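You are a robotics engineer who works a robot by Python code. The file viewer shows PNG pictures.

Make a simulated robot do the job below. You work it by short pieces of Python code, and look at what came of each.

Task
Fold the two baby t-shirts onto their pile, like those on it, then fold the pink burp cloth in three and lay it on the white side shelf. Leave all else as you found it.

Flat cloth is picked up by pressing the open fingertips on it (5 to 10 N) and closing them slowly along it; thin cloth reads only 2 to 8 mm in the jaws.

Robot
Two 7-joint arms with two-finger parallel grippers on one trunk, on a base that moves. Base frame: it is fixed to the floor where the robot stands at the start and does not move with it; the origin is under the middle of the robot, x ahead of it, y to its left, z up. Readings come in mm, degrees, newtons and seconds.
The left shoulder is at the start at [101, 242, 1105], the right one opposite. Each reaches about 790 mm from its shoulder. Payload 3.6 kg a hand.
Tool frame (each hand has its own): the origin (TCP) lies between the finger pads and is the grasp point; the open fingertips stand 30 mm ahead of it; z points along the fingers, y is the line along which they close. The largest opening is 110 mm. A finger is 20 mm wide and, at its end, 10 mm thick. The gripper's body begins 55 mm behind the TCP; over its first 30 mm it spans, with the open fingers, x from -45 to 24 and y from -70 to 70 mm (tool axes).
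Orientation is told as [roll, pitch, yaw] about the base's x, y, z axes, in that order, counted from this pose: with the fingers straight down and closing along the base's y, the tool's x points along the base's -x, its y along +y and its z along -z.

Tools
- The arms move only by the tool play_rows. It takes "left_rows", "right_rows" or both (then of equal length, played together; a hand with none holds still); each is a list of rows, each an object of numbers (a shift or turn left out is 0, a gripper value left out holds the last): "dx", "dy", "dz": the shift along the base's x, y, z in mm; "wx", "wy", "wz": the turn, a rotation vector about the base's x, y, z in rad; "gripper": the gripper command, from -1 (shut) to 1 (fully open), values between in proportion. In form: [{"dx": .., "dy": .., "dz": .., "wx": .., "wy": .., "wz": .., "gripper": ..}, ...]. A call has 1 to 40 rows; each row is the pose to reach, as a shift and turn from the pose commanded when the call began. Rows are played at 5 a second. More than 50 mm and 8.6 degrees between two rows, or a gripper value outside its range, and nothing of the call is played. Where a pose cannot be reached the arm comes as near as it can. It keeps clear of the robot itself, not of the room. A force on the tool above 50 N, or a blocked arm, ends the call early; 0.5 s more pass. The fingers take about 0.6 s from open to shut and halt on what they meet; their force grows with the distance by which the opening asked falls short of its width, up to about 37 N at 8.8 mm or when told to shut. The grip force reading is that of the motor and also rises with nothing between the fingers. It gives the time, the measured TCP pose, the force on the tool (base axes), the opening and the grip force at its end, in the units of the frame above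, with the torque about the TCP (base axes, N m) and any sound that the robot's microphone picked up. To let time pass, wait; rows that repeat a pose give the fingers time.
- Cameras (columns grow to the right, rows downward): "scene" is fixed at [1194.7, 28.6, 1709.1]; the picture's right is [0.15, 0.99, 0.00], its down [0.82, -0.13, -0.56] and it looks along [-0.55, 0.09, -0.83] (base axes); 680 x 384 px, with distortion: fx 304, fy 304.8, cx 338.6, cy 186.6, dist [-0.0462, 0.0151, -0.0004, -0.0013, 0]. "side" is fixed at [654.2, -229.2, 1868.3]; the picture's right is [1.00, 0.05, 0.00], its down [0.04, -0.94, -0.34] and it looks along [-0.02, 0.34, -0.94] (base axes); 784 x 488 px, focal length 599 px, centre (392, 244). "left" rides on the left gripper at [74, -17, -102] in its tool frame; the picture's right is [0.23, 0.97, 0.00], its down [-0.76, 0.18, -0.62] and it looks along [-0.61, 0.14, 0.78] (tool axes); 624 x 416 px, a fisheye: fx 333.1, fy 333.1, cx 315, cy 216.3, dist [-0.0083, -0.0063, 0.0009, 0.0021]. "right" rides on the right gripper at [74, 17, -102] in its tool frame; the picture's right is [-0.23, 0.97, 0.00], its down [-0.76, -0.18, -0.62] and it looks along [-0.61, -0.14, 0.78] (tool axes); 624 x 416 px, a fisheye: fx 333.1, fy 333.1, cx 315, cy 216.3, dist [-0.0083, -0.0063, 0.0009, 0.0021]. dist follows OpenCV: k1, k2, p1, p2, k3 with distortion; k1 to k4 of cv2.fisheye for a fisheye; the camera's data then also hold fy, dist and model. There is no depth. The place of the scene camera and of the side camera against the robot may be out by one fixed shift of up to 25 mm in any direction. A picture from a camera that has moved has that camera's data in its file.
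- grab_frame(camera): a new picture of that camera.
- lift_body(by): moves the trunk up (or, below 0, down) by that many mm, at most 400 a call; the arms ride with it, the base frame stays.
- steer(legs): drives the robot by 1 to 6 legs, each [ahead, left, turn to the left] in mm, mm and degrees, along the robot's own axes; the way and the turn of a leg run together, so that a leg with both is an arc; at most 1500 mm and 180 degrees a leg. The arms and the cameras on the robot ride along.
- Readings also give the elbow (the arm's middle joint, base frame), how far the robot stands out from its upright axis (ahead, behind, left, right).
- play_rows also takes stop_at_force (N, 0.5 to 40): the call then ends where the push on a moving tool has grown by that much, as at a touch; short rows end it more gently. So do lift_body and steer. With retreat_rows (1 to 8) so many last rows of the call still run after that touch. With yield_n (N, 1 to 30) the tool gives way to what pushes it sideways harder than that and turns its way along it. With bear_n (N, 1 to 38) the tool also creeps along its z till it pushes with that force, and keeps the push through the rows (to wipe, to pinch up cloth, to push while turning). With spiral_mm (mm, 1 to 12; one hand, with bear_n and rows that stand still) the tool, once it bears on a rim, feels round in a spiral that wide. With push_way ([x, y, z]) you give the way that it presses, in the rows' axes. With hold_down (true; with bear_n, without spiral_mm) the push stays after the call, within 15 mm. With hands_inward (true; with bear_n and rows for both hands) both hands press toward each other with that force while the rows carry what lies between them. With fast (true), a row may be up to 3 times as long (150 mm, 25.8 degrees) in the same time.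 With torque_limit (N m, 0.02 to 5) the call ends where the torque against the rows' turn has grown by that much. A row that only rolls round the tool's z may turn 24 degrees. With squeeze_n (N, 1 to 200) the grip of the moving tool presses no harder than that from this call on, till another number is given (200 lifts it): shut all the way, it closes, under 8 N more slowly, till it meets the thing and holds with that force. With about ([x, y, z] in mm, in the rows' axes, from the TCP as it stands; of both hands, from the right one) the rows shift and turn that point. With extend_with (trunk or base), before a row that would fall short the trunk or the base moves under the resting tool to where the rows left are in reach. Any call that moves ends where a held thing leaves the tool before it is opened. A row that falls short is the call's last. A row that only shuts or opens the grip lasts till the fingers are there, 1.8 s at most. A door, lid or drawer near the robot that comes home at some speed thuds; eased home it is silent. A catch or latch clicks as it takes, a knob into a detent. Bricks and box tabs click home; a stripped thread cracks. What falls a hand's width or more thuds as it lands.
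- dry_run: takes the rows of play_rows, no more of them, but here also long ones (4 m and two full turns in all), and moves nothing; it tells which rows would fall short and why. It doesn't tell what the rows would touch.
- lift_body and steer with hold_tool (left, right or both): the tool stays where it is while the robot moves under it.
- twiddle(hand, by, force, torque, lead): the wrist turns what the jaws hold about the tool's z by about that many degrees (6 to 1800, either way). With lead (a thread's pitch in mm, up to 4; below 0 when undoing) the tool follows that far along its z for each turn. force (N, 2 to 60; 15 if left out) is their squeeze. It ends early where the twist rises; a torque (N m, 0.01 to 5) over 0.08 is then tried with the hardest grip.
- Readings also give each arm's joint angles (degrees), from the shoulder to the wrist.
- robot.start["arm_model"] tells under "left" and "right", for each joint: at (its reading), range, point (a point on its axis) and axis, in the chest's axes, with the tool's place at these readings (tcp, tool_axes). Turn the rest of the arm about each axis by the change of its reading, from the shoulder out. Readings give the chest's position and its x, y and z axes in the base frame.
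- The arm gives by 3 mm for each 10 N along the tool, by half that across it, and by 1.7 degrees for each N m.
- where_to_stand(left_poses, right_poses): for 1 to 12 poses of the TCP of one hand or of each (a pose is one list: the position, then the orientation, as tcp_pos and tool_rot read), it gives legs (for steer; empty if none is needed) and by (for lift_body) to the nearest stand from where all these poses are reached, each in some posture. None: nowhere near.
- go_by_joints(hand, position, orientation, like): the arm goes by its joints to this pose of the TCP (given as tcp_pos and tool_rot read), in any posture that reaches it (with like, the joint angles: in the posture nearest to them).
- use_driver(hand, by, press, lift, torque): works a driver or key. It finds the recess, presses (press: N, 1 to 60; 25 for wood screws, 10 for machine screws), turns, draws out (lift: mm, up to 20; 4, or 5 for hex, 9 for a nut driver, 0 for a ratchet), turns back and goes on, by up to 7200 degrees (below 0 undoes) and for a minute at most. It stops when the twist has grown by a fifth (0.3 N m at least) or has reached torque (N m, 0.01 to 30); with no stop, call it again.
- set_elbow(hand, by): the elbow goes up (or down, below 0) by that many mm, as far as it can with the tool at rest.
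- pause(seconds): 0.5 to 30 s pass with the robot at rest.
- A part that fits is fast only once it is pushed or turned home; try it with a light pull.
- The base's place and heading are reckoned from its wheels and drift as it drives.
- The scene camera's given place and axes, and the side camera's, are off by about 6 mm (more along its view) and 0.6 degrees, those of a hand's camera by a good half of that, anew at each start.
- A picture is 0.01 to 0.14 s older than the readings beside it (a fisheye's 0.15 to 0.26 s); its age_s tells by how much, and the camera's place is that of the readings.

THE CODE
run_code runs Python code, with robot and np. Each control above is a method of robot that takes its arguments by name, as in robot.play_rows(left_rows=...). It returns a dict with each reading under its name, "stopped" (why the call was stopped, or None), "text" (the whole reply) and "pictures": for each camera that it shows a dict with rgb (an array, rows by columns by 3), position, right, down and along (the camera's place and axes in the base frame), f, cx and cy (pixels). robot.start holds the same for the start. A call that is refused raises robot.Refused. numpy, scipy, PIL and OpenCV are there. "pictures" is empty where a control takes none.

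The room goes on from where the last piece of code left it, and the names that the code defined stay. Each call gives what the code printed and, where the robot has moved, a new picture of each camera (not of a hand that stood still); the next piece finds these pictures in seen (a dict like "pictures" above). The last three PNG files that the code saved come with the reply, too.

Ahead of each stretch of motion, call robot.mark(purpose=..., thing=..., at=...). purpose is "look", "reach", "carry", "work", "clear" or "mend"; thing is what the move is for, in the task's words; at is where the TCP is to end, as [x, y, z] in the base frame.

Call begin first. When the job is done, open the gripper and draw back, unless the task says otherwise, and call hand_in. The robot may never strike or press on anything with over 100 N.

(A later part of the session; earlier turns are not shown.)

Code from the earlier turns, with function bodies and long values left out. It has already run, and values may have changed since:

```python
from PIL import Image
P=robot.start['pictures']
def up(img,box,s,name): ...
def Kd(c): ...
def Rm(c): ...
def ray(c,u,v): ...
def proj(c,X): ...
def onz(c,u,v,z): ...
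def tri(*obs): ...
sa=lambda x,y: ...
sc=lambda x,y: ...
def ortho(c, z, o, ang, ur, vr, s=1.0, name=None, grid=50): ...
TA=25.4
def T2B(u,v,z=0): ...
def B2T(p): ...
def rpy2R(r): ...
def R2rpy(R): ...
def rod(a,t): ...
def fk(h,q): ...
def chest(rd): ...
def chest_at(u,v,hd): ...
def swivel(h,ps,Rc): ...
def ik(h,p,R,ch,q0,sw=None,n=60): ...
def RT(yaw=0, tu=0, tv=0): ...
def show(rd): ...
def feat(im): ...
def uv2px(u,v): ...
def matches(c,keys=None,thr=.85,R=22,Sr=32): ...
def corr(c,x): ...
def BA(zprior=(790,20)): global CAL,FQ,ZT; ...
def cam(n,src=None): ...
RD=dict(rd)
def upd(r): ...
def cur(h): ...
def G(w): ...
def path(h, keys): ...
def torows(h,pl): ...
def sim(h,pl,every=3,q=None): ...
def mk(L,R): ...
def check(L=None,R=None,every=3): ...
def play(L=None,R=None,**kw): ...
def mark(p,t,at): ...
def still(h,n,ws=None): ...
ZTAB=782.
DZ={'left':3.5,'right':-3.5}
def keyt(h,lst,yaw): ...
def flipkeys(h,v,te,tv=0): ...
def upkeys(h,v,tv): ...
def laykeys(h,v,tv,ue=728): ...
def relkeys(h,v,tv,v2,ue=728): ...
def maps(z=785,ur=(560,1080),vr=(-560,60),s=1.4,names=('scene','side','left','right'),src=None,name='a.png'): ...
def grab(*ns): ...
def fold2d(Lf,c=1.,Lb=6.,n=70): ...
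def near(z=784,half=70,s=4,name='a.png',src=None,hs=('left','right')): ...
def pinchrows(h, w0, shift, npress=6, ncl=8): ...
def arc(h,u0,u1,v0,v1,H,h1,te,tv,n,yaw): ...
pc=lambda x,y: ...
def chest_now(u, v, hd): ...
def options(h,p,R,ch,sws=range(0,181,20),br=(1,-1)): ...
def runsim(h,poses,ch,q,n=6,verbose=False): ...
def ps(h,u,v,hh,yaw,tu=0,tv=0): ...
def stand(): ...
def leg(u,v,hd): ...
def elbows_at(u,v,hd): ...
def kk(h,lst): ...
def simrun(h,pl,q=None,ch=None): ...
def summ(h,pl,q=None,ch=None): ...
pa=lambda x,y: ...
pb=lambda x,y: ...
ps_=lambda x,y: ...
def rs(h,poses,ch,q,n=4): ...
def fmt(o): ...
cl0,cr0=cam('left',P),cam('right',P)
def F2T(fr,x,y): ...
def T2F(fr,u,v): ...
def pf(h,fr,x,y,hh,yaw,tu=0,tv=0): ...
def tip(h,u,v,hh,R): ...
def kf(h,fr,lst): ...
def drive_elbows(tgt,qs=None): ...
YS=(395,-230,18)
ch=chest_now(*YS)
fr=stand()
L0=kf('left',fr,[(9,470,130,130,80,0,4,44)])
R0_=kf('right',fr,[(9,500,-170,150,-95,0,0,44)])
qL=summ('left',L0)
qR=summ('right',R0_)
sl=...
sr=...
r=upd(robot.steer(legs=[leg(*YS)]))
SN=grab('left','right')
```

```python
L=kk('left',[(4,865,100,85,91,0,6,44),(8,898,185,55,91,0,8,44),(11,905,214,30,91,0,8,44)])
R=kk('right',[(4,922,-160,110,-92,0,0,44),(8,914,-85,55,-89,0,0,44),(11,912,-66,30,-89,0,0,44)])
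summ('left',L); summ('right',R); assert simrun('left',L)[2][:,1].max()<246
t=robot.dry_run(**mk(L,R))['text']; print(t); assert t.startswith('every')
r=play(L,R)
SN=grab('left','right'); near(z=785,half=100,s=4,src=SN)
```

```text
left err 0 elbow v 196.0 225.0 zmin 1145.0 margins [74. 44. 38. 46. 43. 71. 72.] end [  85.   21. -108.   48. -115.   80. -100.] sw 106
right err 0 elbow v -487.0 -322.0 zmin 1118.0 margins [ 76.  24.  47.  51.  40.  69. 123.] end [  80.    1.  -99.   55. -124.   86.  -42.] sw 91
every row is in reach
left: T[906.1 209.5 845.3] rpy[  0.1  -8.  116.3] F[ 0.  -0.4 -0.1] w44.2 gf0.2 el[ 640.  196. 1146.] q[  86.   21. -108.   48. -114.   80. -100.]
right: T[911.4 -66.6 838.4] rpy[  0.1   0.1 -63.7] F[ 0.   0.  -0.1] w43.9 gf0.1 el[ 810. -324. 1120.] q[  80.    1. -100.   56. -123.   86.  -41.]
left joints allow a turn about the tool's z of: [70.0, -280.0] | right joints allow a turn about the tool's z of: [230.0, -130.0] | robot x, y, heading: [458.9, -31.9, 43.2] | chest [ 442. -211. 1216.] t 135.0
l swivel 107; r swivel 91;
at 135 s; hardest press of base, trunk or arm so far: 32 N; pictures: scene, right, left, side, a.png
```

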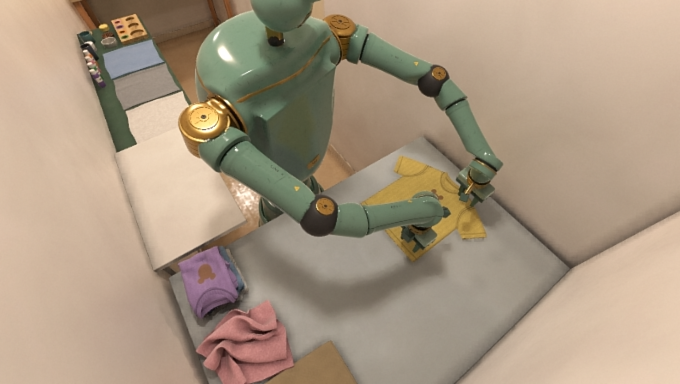

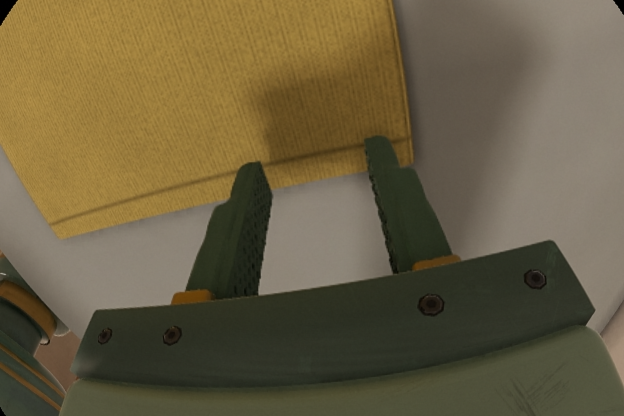

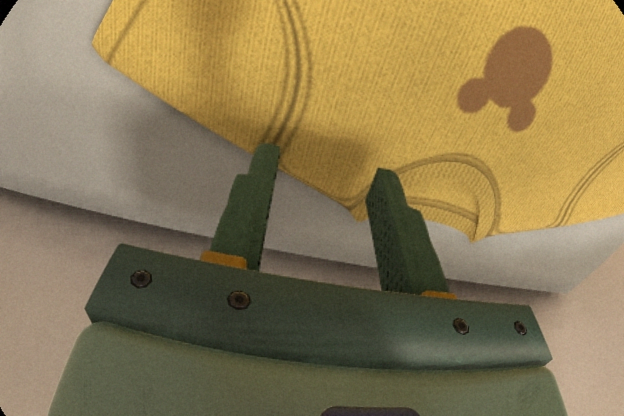

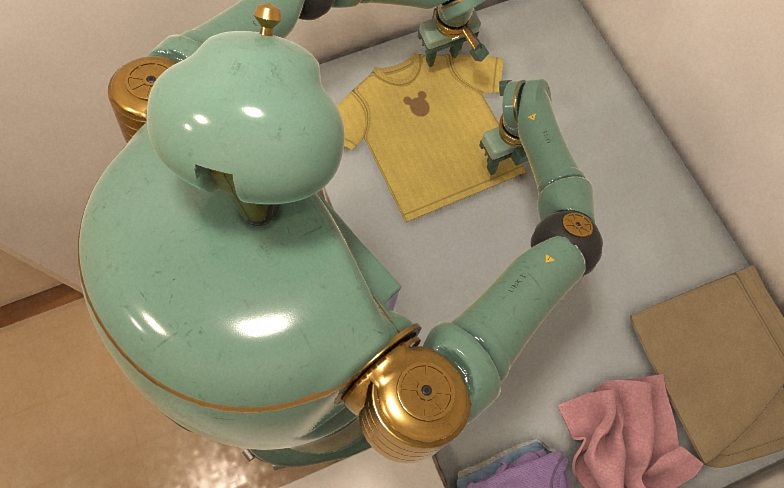

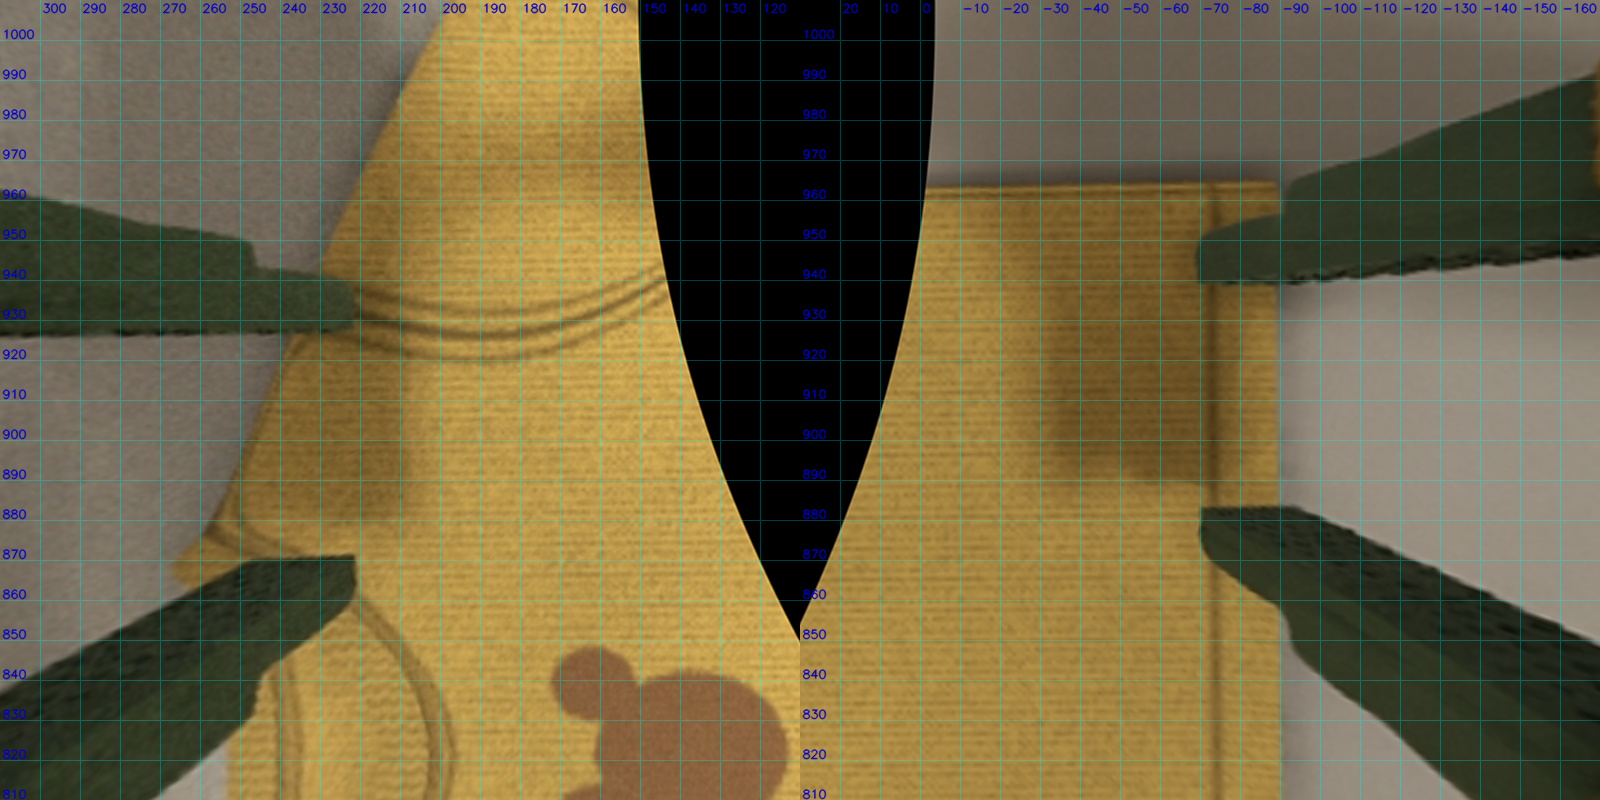

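```python
L=kk('left',[(3,908,215,8,91,0,8,44)]); R=kk('right',[(3,917,-67,7,-89,0,0,44)])
r=play(L,R)
mark('work','yellow baby t-shirt',(915,-67,809))
def pinchrows(h,w0,shift,npress=6,ncl=8,wend=0):
    p,Ra=cur(h); out=[(p,Ra,None)]*npress
    for i in range(1,ncl+1):
        f=i/ncl; out.append((p+np.array(shift,float)*f,Ra,w0*(1-f)))
    out.append(out[-1]); return out
r=play(pinchrows('left',44,(12,0,0),7,9),pinchrows('right',44,(12,0,0),7,9),bear_n=7)
```

```text
left: T[909.4 211.5 823.3] rpy[ -0.5  -8.1 116.5] F[ 0.   0.  -0.3] w44.2 gf0.0 el[ 643.  184. 1130.] q[  83.   19. -108.   42. -114.   78. -101.]
right: T[914.1 -67.  815.3] rpy[  0.1   0.1 -63.6] F[-0.1 -0.3  0.2] w43.9 gf0.0 el[ 802. -316. 1107.] q[  78.   -1. -100.   50. -123.   83.  -43.]
left joints allow a turn about the tool's z of: [70.0, -280.0] | right joints allow a turn about the tool's z of: [230.0, -130.0] | robot x, y, heading: [458.9, -31.9, 43.2] | chest [ 442. -211. 1216.] t 136.1
l swivel 106; r swivel 91; 
left: T[920.  212.5 816. ] rpy[ -0.4  -8.  116.6] F[-1.4 -0.2  6.3] w4.6 gf5.2 el[ 656.  153. 1117.] q[  80.   13. -106.   29. -111.   78. -108.]
right: T[925.  -66.9 809.1] rpy[  0.1   0.1 -63.3] F[-2.4 -0.5  8. ] w3.0 gf37.0 el[ 795. -304. 1103.] q[  77.   -3. -100.   43. -122.   82.  -48.]
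left joints allow a turn about the tool's z of: [60.0, -280.0] | right joints allow a turn about the tool's z of: [230.0, -120.0] | robot x, y, heading: [458.9, -31.9, 43.2] | chest [ 441. -212. 1216.] t 139.9
l swivel 106; r swivel 91;
at 140 s; hardest press of base, trunk or arm so far: 32 N; pictures: scene, right, left, side
```

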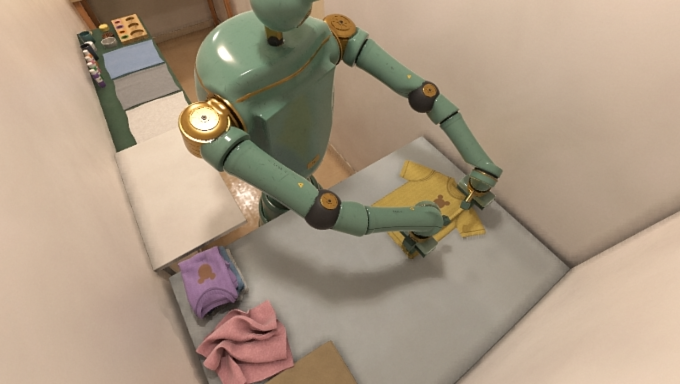

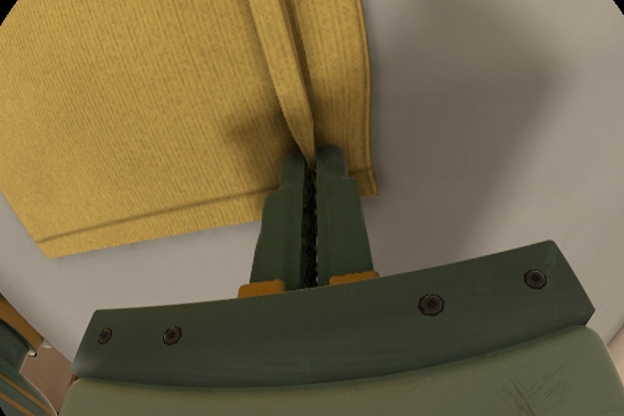

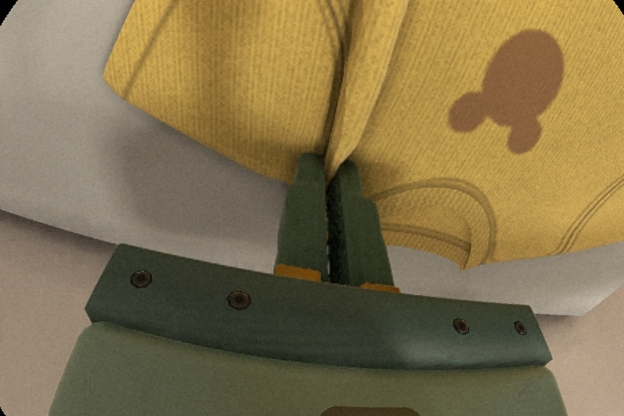

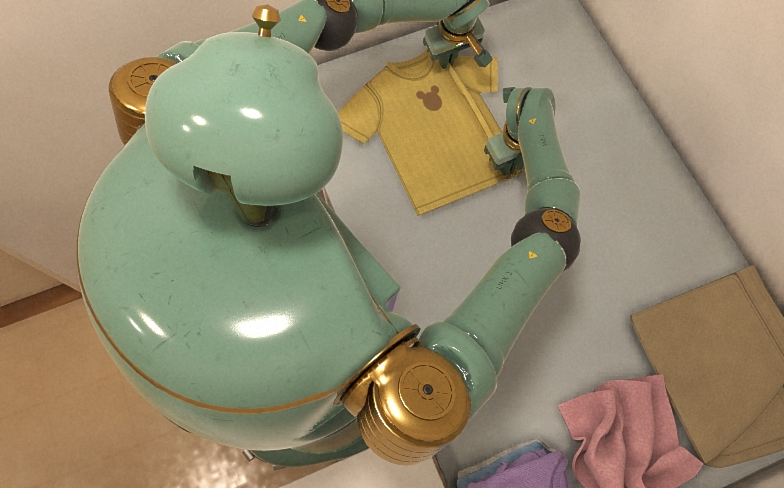

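```python
mark('work','yellow baby t-shirt',(1050,-250,1105))
def truetip(h):
    p,Ra=cur(h); return p+30*B2T(Ra[:,2])+{'left':1.,'right':2.}[h]*B2T(Ra[:,1])
tl,tr=truetip('left'),truetip('right'); print(tl,tr,np.linalg.norm(tl-tr))
SEP=np.linalg.norm((tl-tr)[:2])+2
def pair(lst,tvL,tvR,wL=None,wR=None):
    # (row, mid u, mid v, height, angle of the pair, forward lean)
    kl=[];kr=[]
    for i,(t,u,v,hh,a,tu) in enumerate(lst):
        fr=(u,v,a); kl.append((t,*pf('left',fr,0,SEP/2,hh,90,tu,tvL[i]),wL and wL[i])); kr.append((t,*pf('right',fr,0,-SEP/2,hh,-90,tu,tvR[i]),wR and wR[i]))
    return path('left',kl),path('right',kr)
mid=(tl+tr)/2
L,R=pair([(2,mid[0],mid[1],20,1.5,0),(6,mid[0]-2,mid[1]-5,100,2.5,2)],[8,8],[0,-1])
summ('left',L); summ('right',R); r=play(L,R)
```

```text
[919.1 216.7 786.3] [927.1 -66.8 779.1] 283.7261439294456
left err 0 elbow v 156.0 213.0 zmin 1122.0 margins [76. 36. 38. 28. 49. 78. 64.] end [  94.   24. -109.   55. -115.   86.  -98.] sw 107
right err 0 elbow v -335.0 -307.0 zmin 1108.0 margins [ 81.  20.  47.  43.  42.  72. 125.] end [  89.    4. -100.   62. -122.   92.  -43.] sw 95
left: T[915.8 208.  912. ] rpy[ -1.7  -8.  117.6] F[ 0.1 -0.5 -0.6] w4.6 gf4.9 el[ 636.  213. 1187.] q[  94.   24. -109.   56. -114.   86.  -98.]
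right: T[925.1 -72.6 905.4] rpy[  1.9  -1.1 -62.5] F[ 0.1  0.3 -0.4] w3.0 gf37.2 el[ 826. -335. 1165.] q[  89.    4. -101.   62. -122.   92.  -42.]
left joints allow a turn about the tool's z of: [70.0, -280.0] | right joints allow a turn about the tool's z of: [230.0, -130.0] | robot x, y, heading: [458.9, -31.9, 43.2] | chest [ 442. -211. 1216.] t 141.6
l swivel 107; r swivel 96;
at 142 s; hardest press of base, trunk or arm so far: 32 N; pictures: scene, right, left, side
```

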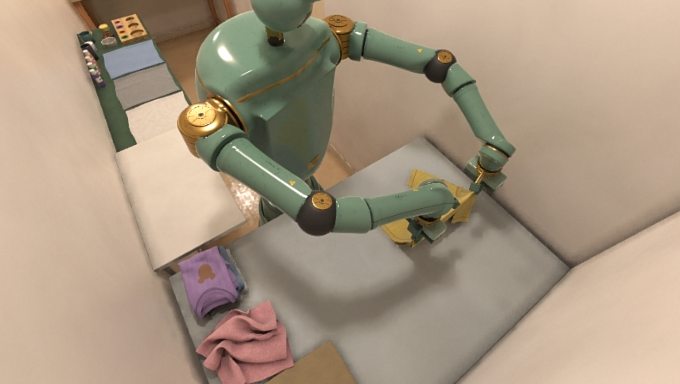

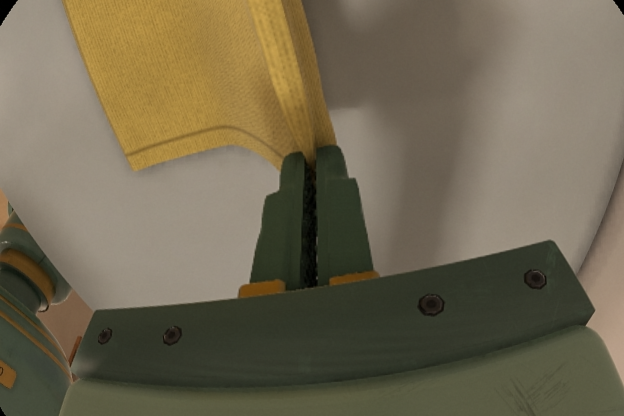

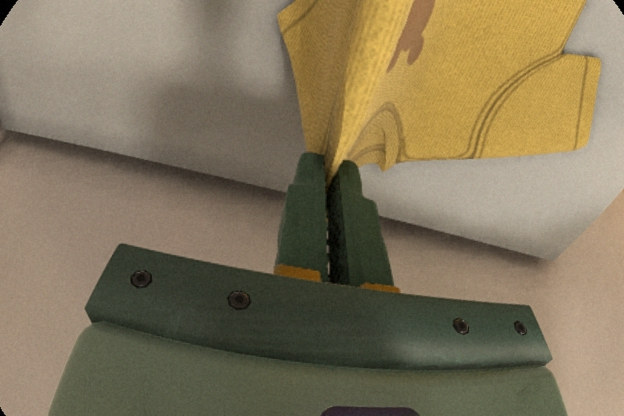

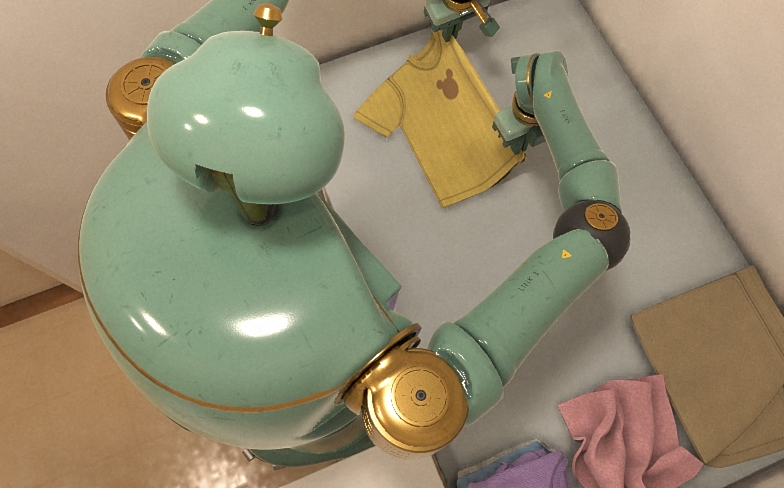

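```python
up(seen['side']['rgb'],(410,100,560,220),8,'a.png'); up(seen['scene']['rgb'],(370,160,490,260),9,'b.png'); up(seen['right']['rgb'],(100,0,380,200),4,'c.png')
```

```text
at 142 s; hardest press of base, trunk or arm so far: 32 N; pictures: a.png, b.png, c.png
```

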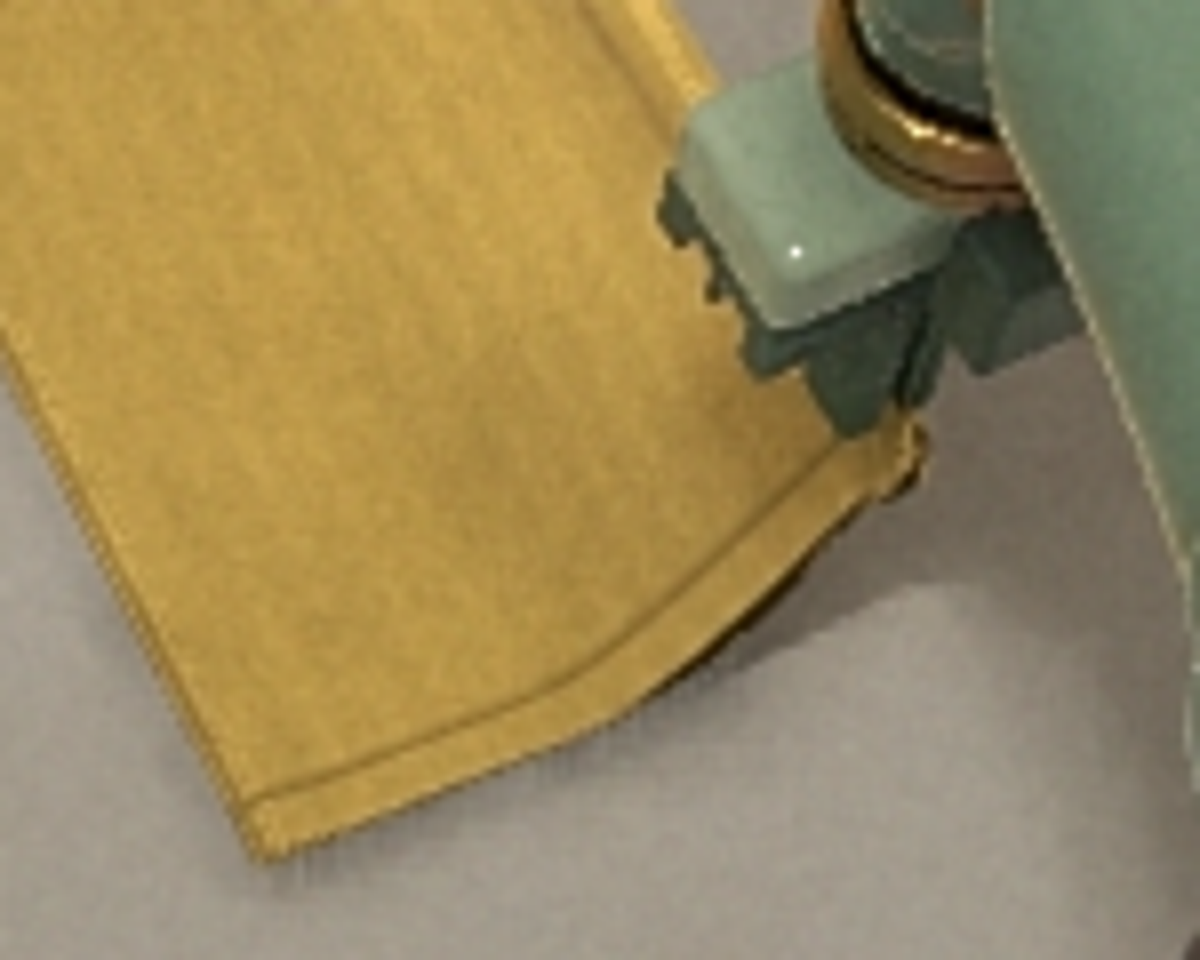

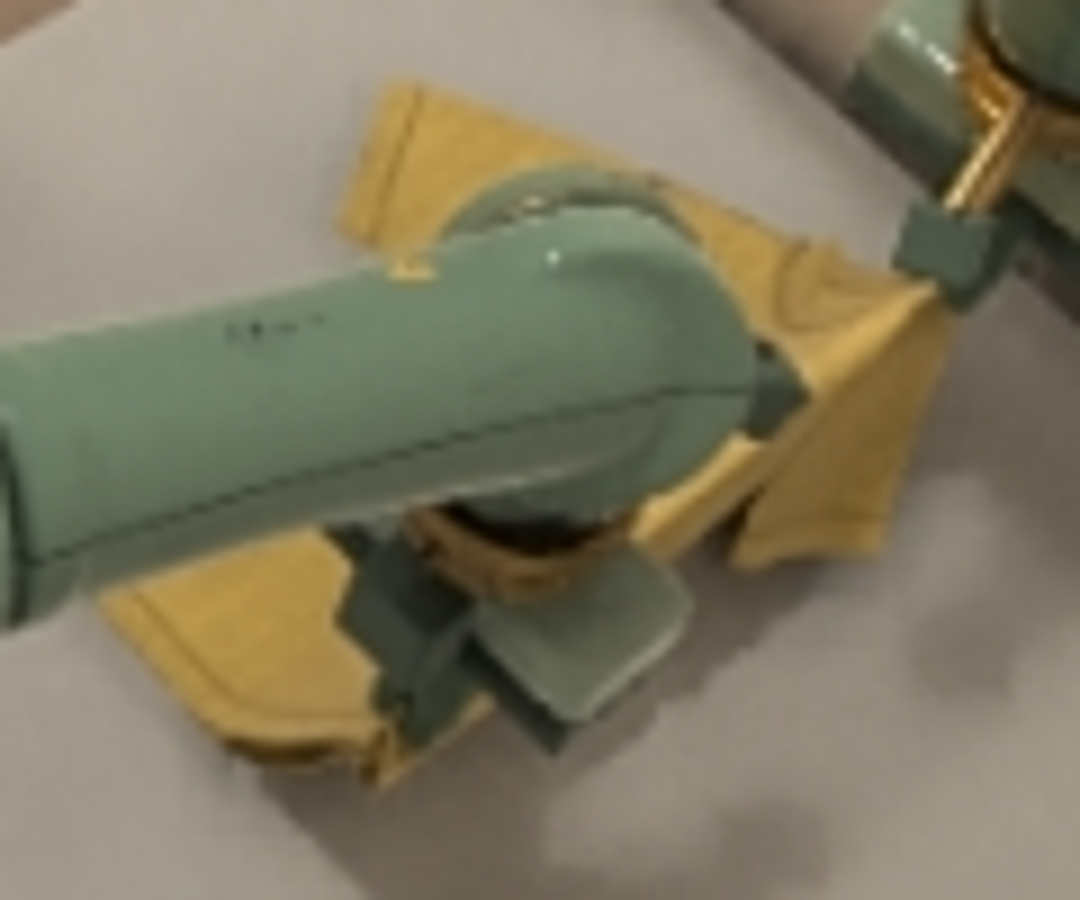

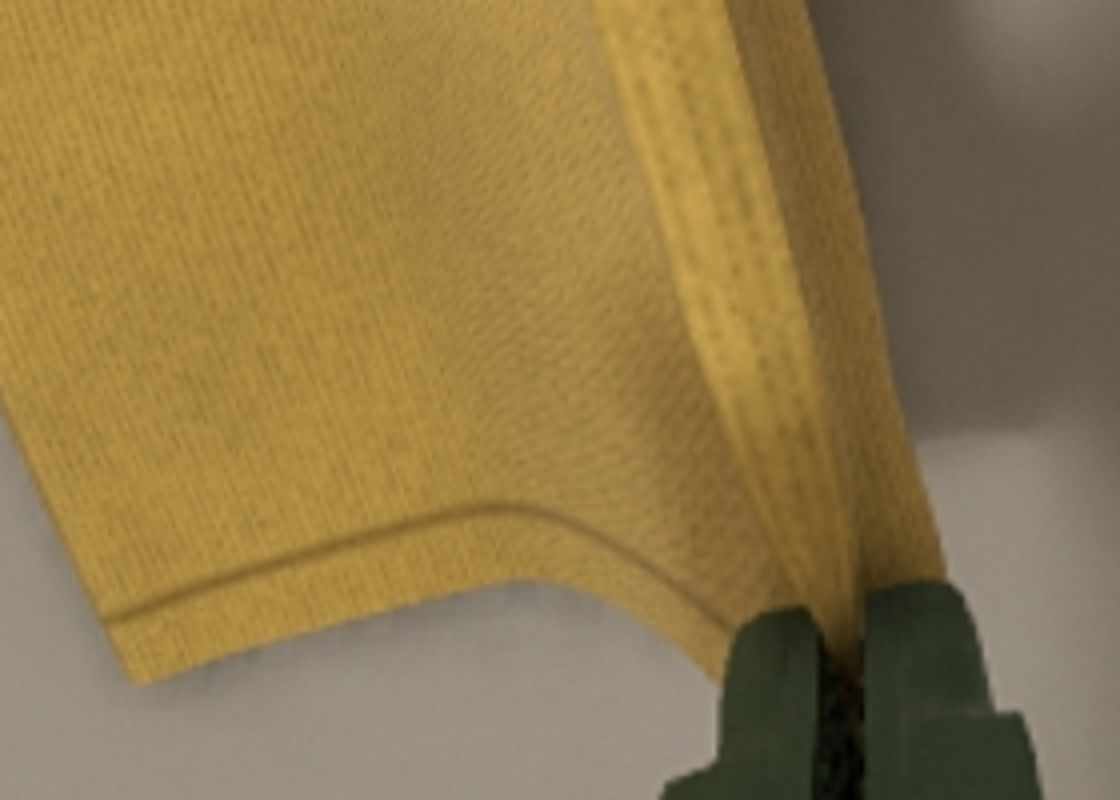

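```python
FY=stand(); A=FY[2]
def m2(x,y): return F2T(FY,x,y)
lst=[(4,935,40,200,5,5),(8,965,-15,280,9,9),(14,*m2(615,-76),305,A,12),(15,*m2(612,-76),303,A,12),(18,*m2(572,-76),265,A,12),(25,*m2(458,-76),155,A,10),(31,*m2(378,-76),62,A,7),(36,*m2(342,-76),12,A,6)]
L,R=pair(lst,[8,7,5,5,5,4,4,4],[-2,-3,-3,-3,-4,-5,-5,-5])
summ('left',L); summ('right',R); sim('left',L,0); sim('right',R,0); assert simrun('left',L)[2][:,1].max()<246
t=robot.dry_run(**mk(L,R))['text']; print(t); assert t.startswith('every')
mark('work','yellow baby t-shirt',R[-1][0])
r=play(L,R)
```

```text
left err 0 elbow v 126.0 221.0 zmin 1128.0 margins [56. 30. 32. 30. 17. 61. 76.] end [  83.   18. -115.  114. -147.   89.  -12.] sw 97
right err 0 elbow v -575.0 -344.0 zmin 1140.0 margins [56. 29. 29. 19. 10. 60. 93.] end [  82.   48. -118.  125. -154.   84.  -25.] sw 103
left max step 29 mm 1.5 deg
right max step 29 mm 1.6 deg
every row is in reach
left: T[704.6 -59.7 827.7] rpy[ -6.5  -4.1 133.5] F[ 0.2 -0.4  0. ] w4.6 gf4.9 el[ 643.  183. 1130.] q[  83.   18. -116.  114. -148.   89.  -11.]
right: T[ 788.1 -328.8  819.5] rpy[  6.1  -4.8 -46.5] F[-0.3  0.4 -0.2] w3.0 gf37.3 el[ 804. -576. 1139.] q[  81.   48. -117.  125. -155.   84.  -26.]
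left joints allow a turn about the tool's z of: [190.0, -200.0] | right joints allow a turn about the tool's z of: [210.0, -170.0] | robot x, y, heading: [458.9, -31.9, 43.2] | chest [ 442. -212. 1217.] t 150.3
l swivel 97; r swivel 102;
at 150 s; hardest press of base, trunk or arm so far: 32 N; pictures: scene, right, left, side
```

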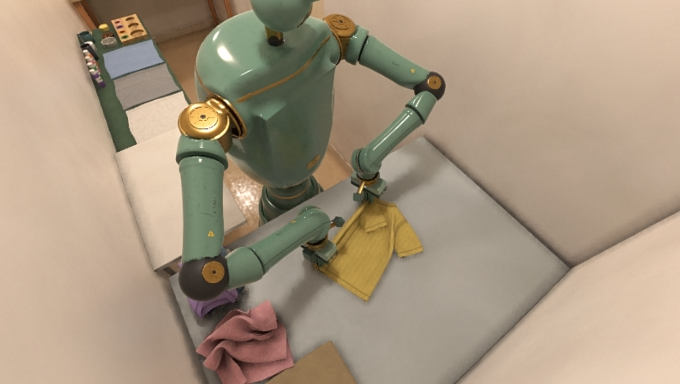

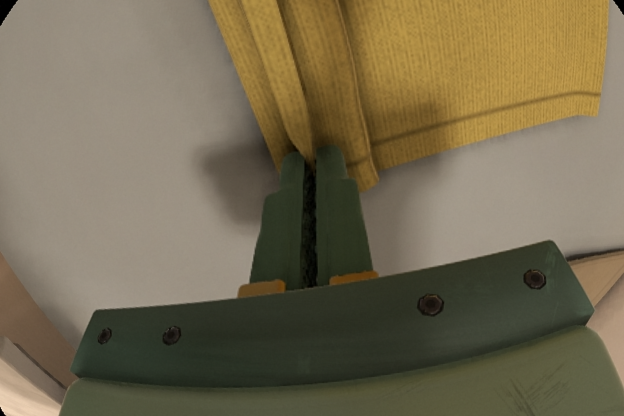

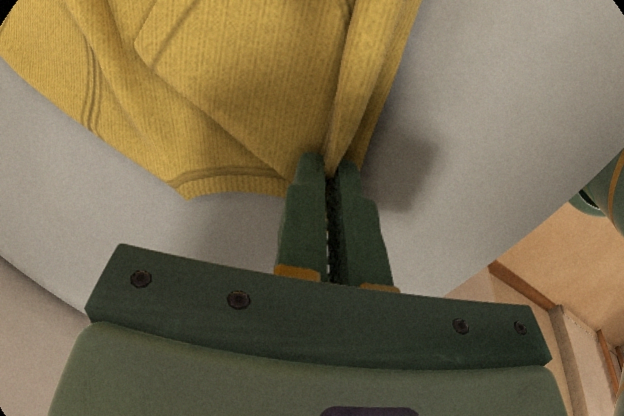

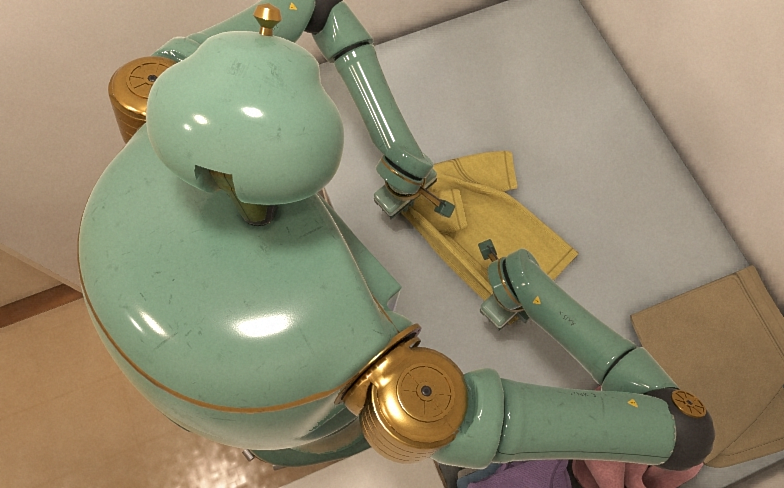

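```python
mark('clear','yellow baby t-shirt',(*m2(420,-215),930))
def rel(h,y,y2,tv,yaw,yaw2):
    return kf(h,FY,[(1,338,y,12,yaw,6,tv,14),(2,330,y,13,yaw,6,tv,32),(3,327,y,18,yaw,5,tv,32),(5,330,y,60,yaw,4,tv,32),(9,410,y2,140,yaw2,0,0,28)])
L=rel('left',-76+SEP/2,45,4,90,78); R=rel('right',-76-SEP/2,-219,-5,-90,-90)
summ('left',L); summ('right',R); r=play(L,R)
DRIFT=np.array([5.,-7,0])
def camd(n,src=None):
    c=cam(n,src)
    if n in('scene','side'): c['position']=c['position']+T2B(*DRIFT)
    return c
def mapF(fr,z,xr,yr,s,names=('scene','side','left','right'),src=None,name='a.png',grid=50):
    o=T2B(fr[0],fr[1]); ims=[ortho(camd(n,src),z,o[:2],TA+fr[2],xr,yr,s,None,grid) for n in names]
    Image.fromarray(np.vstack([np.hstack(ims[:2]),np.hstack(ims[2:])]) if len(ims)==4 else np.hstack(ims)).save(name)
SN=grab(); mapF(FY,787,(270,630),(-290,160),2,src=SN)
```

```text
left err 0 elbow v 183.0 200.0 zmin 1128.0 margins [ 72.  41.  31.  24.  16.  71. 129.] end [  98.   20. -104.  107. -120.   92.  -43.] sw 99
right err 0 elbow v -594.0 -575.0 zmin 1137.0 margins [ 72.  71.  29.  12.   8.  73. 123.] end [  98.   51. -106.  119. -124.   91.  -49.] sw 99
left: T[778.3 -56.6 954.2] rpy[  0.4   0.2 121. ] F[ 0.1 -0.  -0.3] w28.5 gf0.0 el[ 650.  195. 1208.] q[  97.   20. -103.  106. -121.   93.  -44.]
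right: T[ 856.5 -308.9  948.1] rpy[ -0.2  -0.5 -46.8] F[ 0.  -0.2  0. ] w29.0 gf0.1 el[ 809. -585. 1209.] q[  97.   51. -105.  119. -125.   92.  -49.]
left joints allow a turn about the tool's z of: [130.0, -240.0] | right joints allow a turn about the tool's z of: [250.0, -130.0] | robot x, y, heading: [458.9, -31.9, 43.2] | chest [ 442. -212. 1217.] t 153.3
l swivel 98; r swivel 99;
at 153 s; hardest press of base, trunk or arm so far: 32 N; pictures: scene, right, left, side, a.png
```

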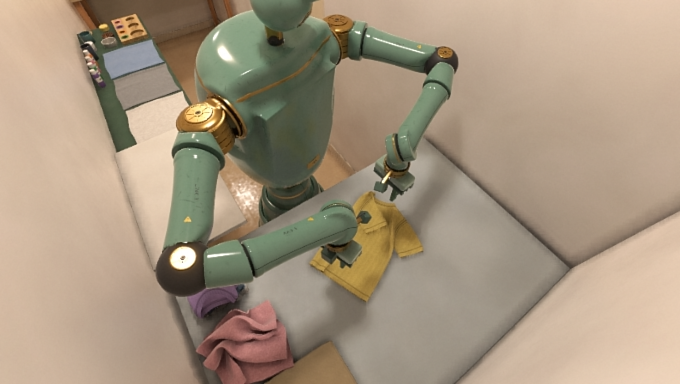

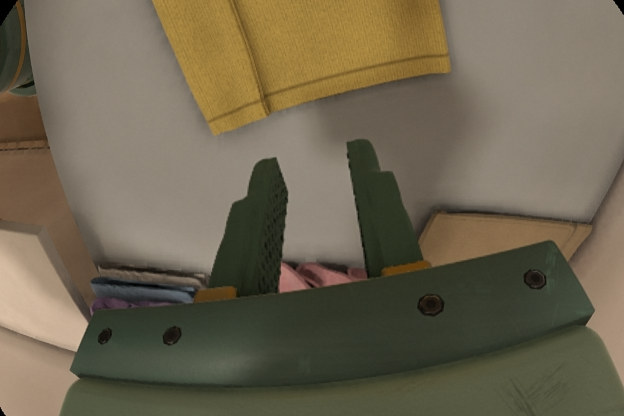

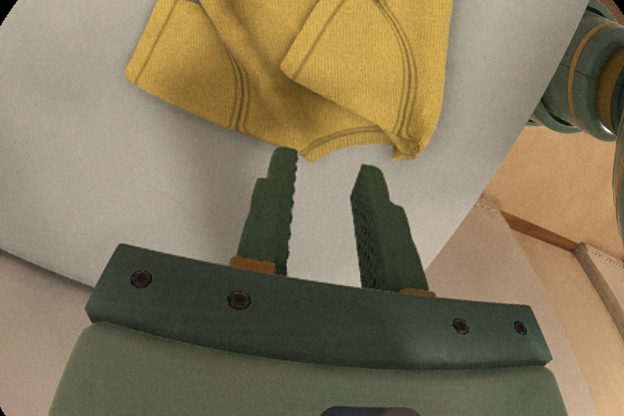

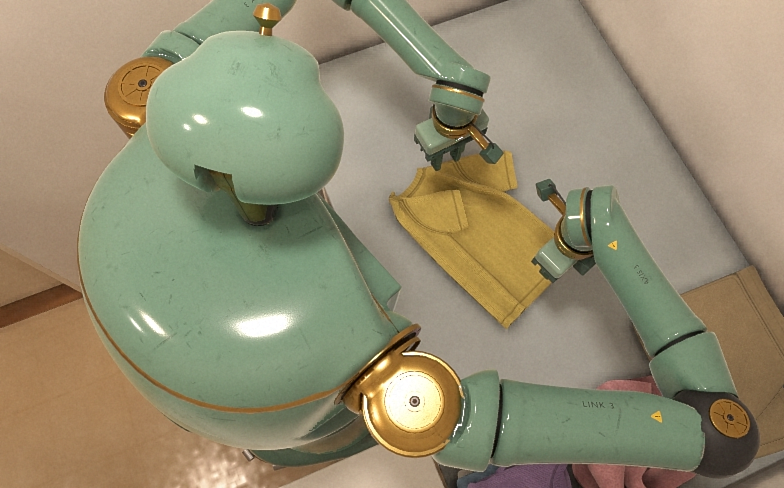

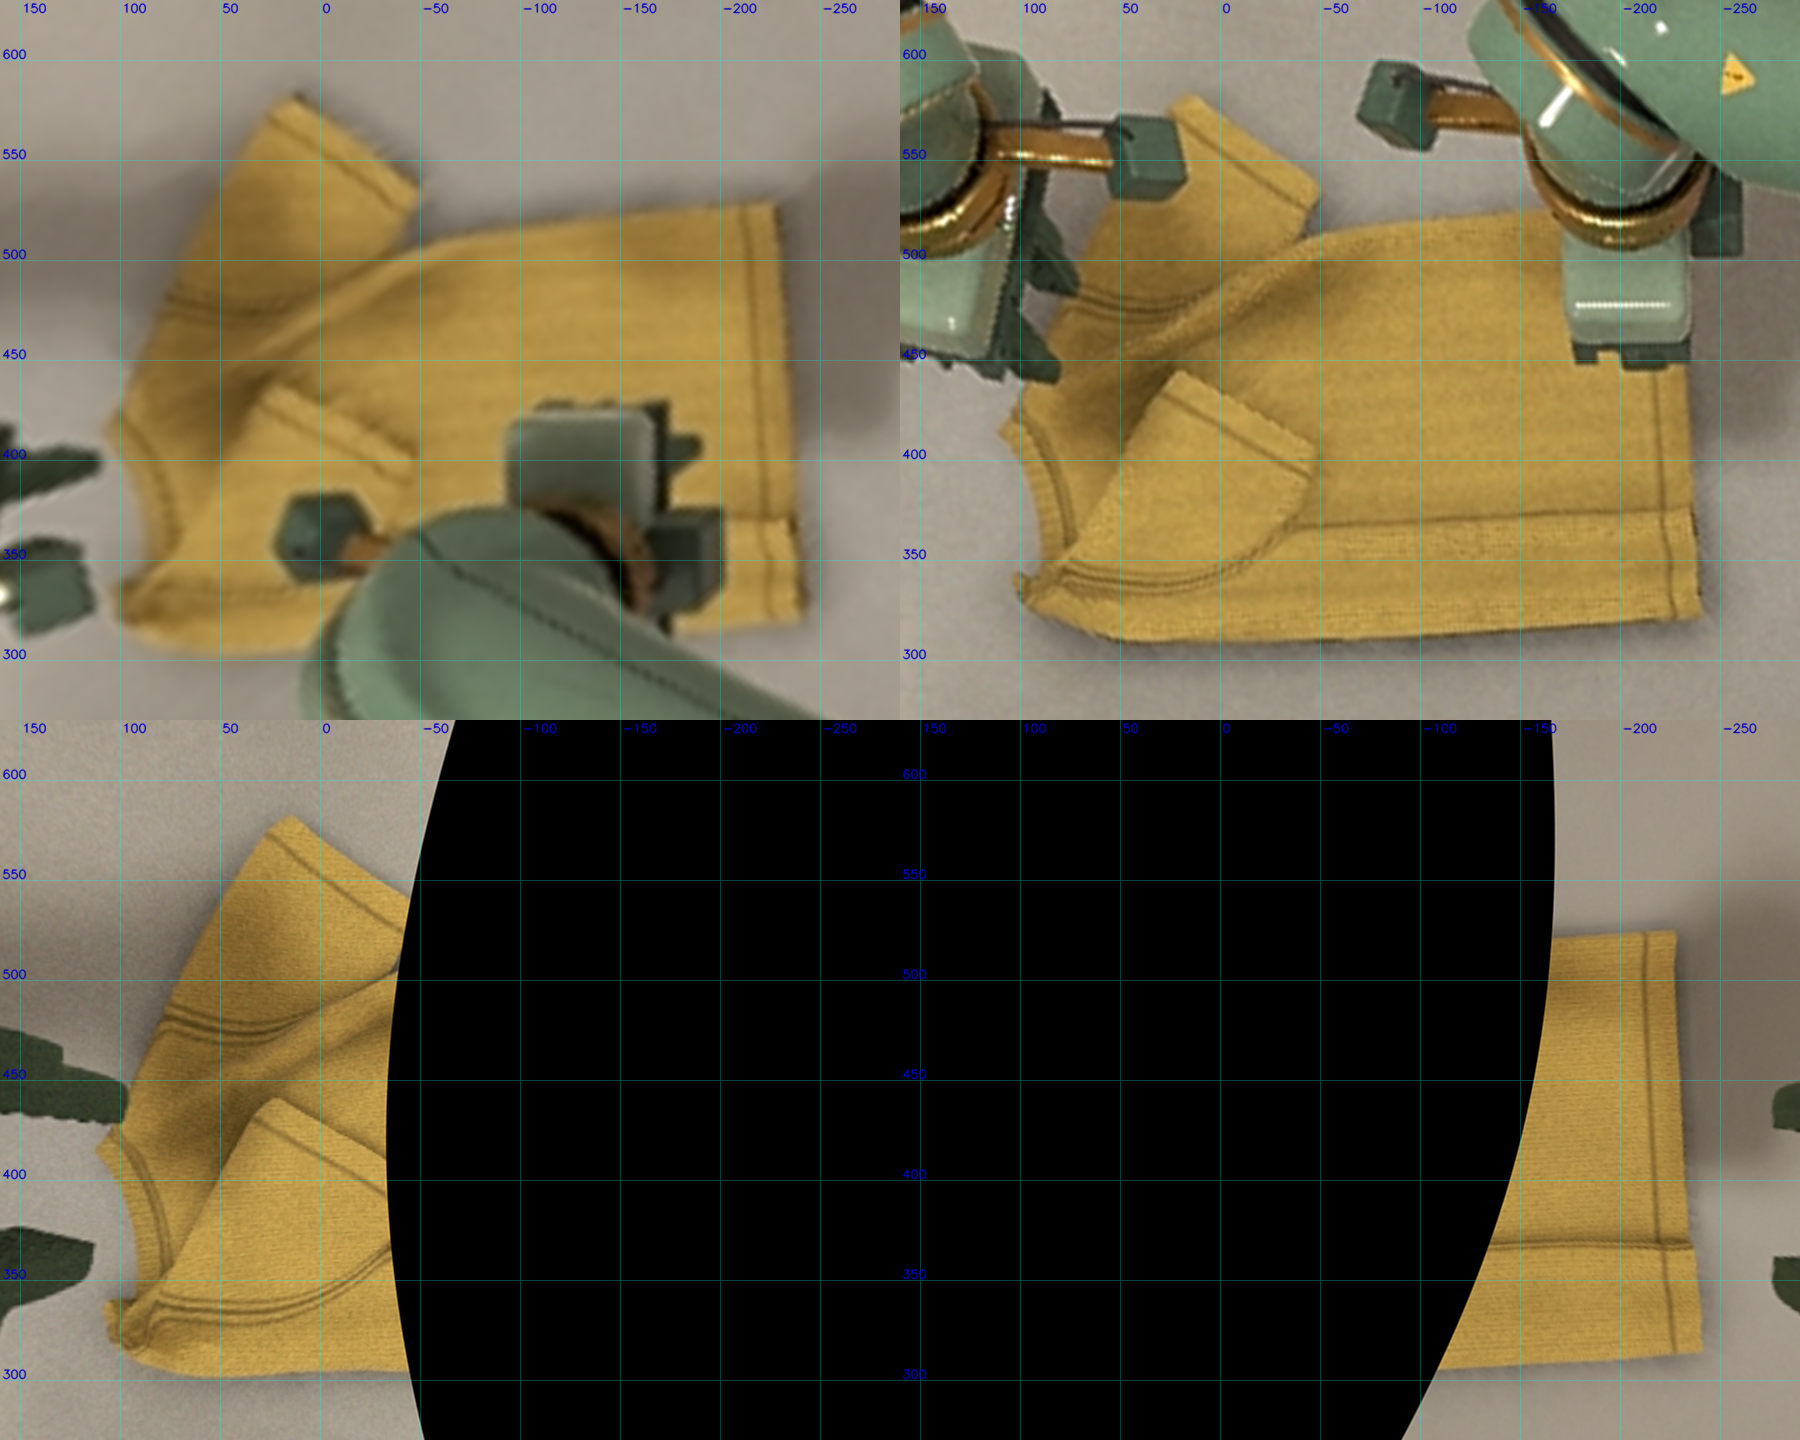

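```python
mark('reach','yellow baby t-shirt',(*m2(555,-9),815))
L=kf('left',FY,[(4,510,10,75,64,-1,1,26),(8,555,-9,10,53,-2.4,1.8,26)])
R=kf('right',FY,[(4,485,-214,70,-89,0,0,28),(8,506,-212,8,-88,0,0,28)])
summ('left',L); summ('right',R)
t=robot.dry_run(**mk(L,R))['text']; print(t); assert t.startswith('every')
r=play(L,R)
def nearF(fr,z=785,half=70,s=5,name='a.png',src=None,hs=('left','right')):
    ims=[]; o=T2B(fr[0],fr[1])
    for h in hs:
        t=truetip(h); x,y=T2F(fr,t[0],t[1]); x0=round(x/10)*10; y0=round(y/10)*10
        ims.append(ortho(cam(h,src),z,o[:2],TA+fr[2],(x0-half,x0+half),(y0-half,y0+half),s,None,10))
    Image.fromarray(np.hstack(ims)).save(name)
nearF(FY,src=grab('left','right'))
```

```text
left err 0 elbow v 8.0 177.0 zmin 1117.0 margins [74.  8. 39. 22. 45. 73. 61.] end [  79.  -15. -108.   24. -109.   85. -111.] sw 100
right err 0 elbow v -570.0 -505.0 zmin 1135.0 margins [ 75.  58.  41.  32.  40.  74. 110.] end [  82.   35. -106.   83. -122.   76.  -62.] sw 101
every row is in reach
left: T[934.7 -66.7 825.7] rpy[ 2.8  0.  96.5] F[ 0.1 -0.  -0.3] w25.5 gf0.2 el[ 684.   12. 1118.] q[  80.  -14. -108.   25. -109.   85. -110.]
right: T[ 945.4 -273.4  816.4] rpy[  0.1   0.2 -45.1] F[ 0.  -0.1  0. ] w29.0 gf0.1 el[ 828. -506. 1135.] q[  81.   35. -105.   83. -122.   76.  -61.]
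left joints allow a turn about the tool's z of: [60.0, -280.0] | right joints allow a turn about the tool's z of: [260.0, -110.0] | robot x, y, heading: [458.9, -31.9, 43.2] | chest [ 442. -212. 1217.] t 156.1
l swivel 100; r swivel 101;
at 156 s; hardest press of base, trunk or arm so far: 32 N; pictures: scene, right, left, side, a.png
```

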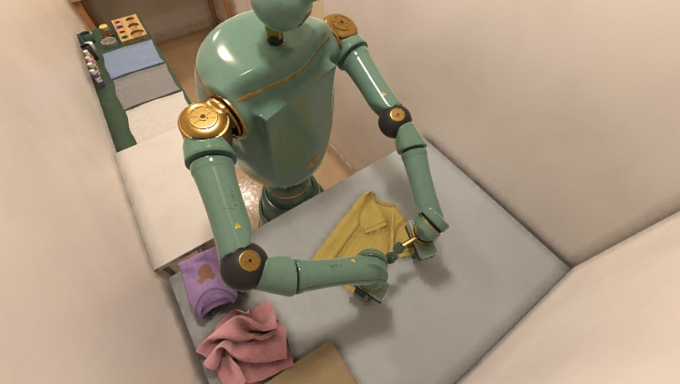

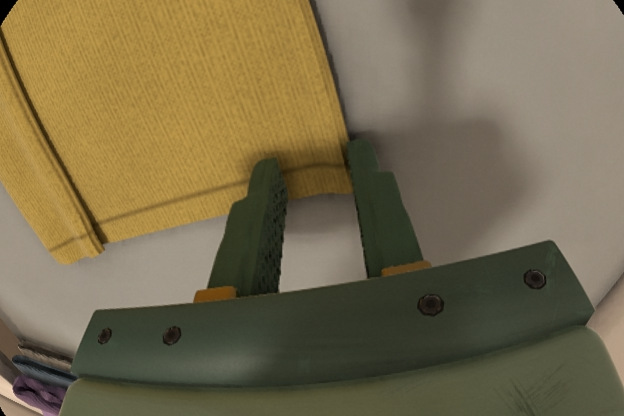

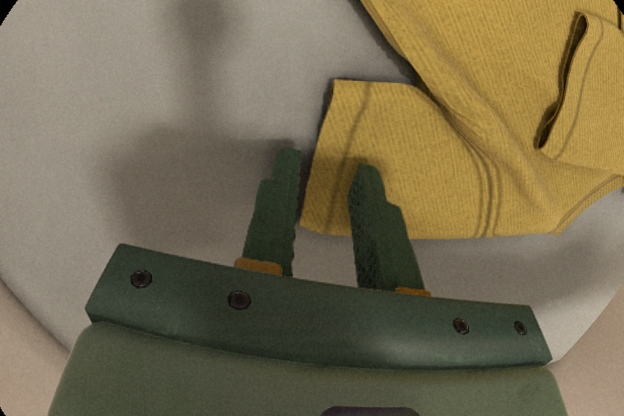

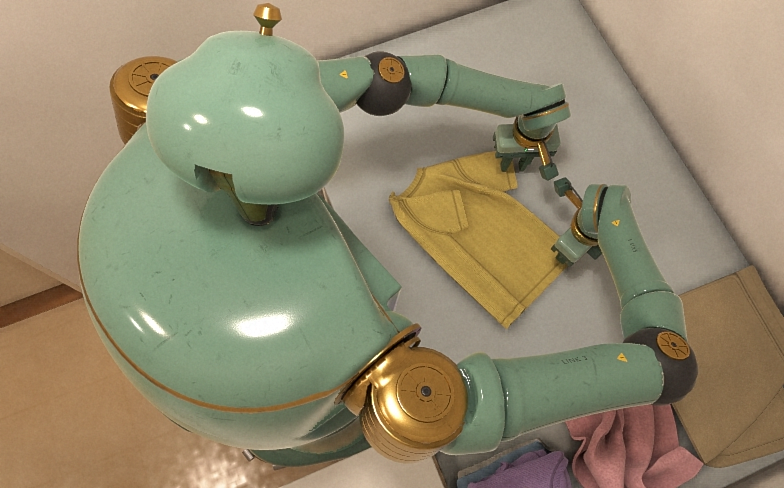

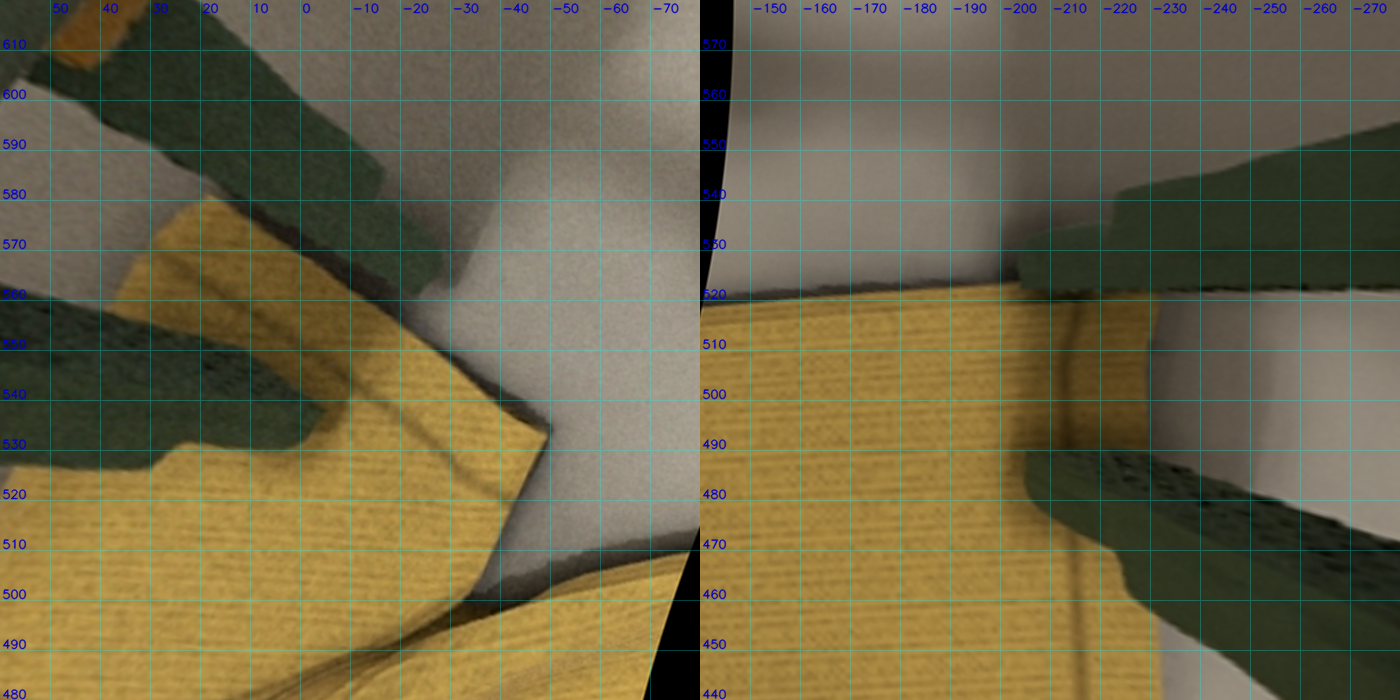

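```python
def vF(fr,x,y,z=0):
    a=np.radians(fr[2]); return np.array([x*np.cos(a)-y*np.sin(a),x*np.sin(a)+y*np.cos(a),z])
mark('work','yellow baby t-shirt',(*m2(546,-2),815))
L=pinchrows('left',26,vF(FY,-9,7),8,8); R=[(p+vF(FY,-2.5,0),Ra,w) for p,Ra,w in pinchrows('right',28,vF(FY,-12,0),8,8)]
r=play(L,R,bear_n=7)
```

```text
left: T[924.  -62.8 814.9] rpy[ 2.5 -0.3 96.5] F[ 1.3 -1.   5.1] w2.3 gf32.7 el[ 684.   34. 1116.] q[  80.  -10. -109.   34. -110.   82. -104.]
right: T[ 932.4 -277.2  808.6] rpy[  0.4   0.3 -44.9] F[2.  0.5 8.2] w3.5 gf26.1 el[ 825. -514. 1131.] q[  80.   36. -106.   86. -124.   75.  -58.]
left joints allow a turn about the tool's z of: [70.0, -280.0] | right joints allow a turn about the tool's z of: [250.0, -120.0] | robot x, y, heading: [458.9, -31.8, 43.2] | chest [ 441. -212. 1217.] t 159.8
l swivel 100; r swivel 101;
at 160 s; hardest press of base, trunk or arm so far: 32 N; pictures: scene, right, left, side
```

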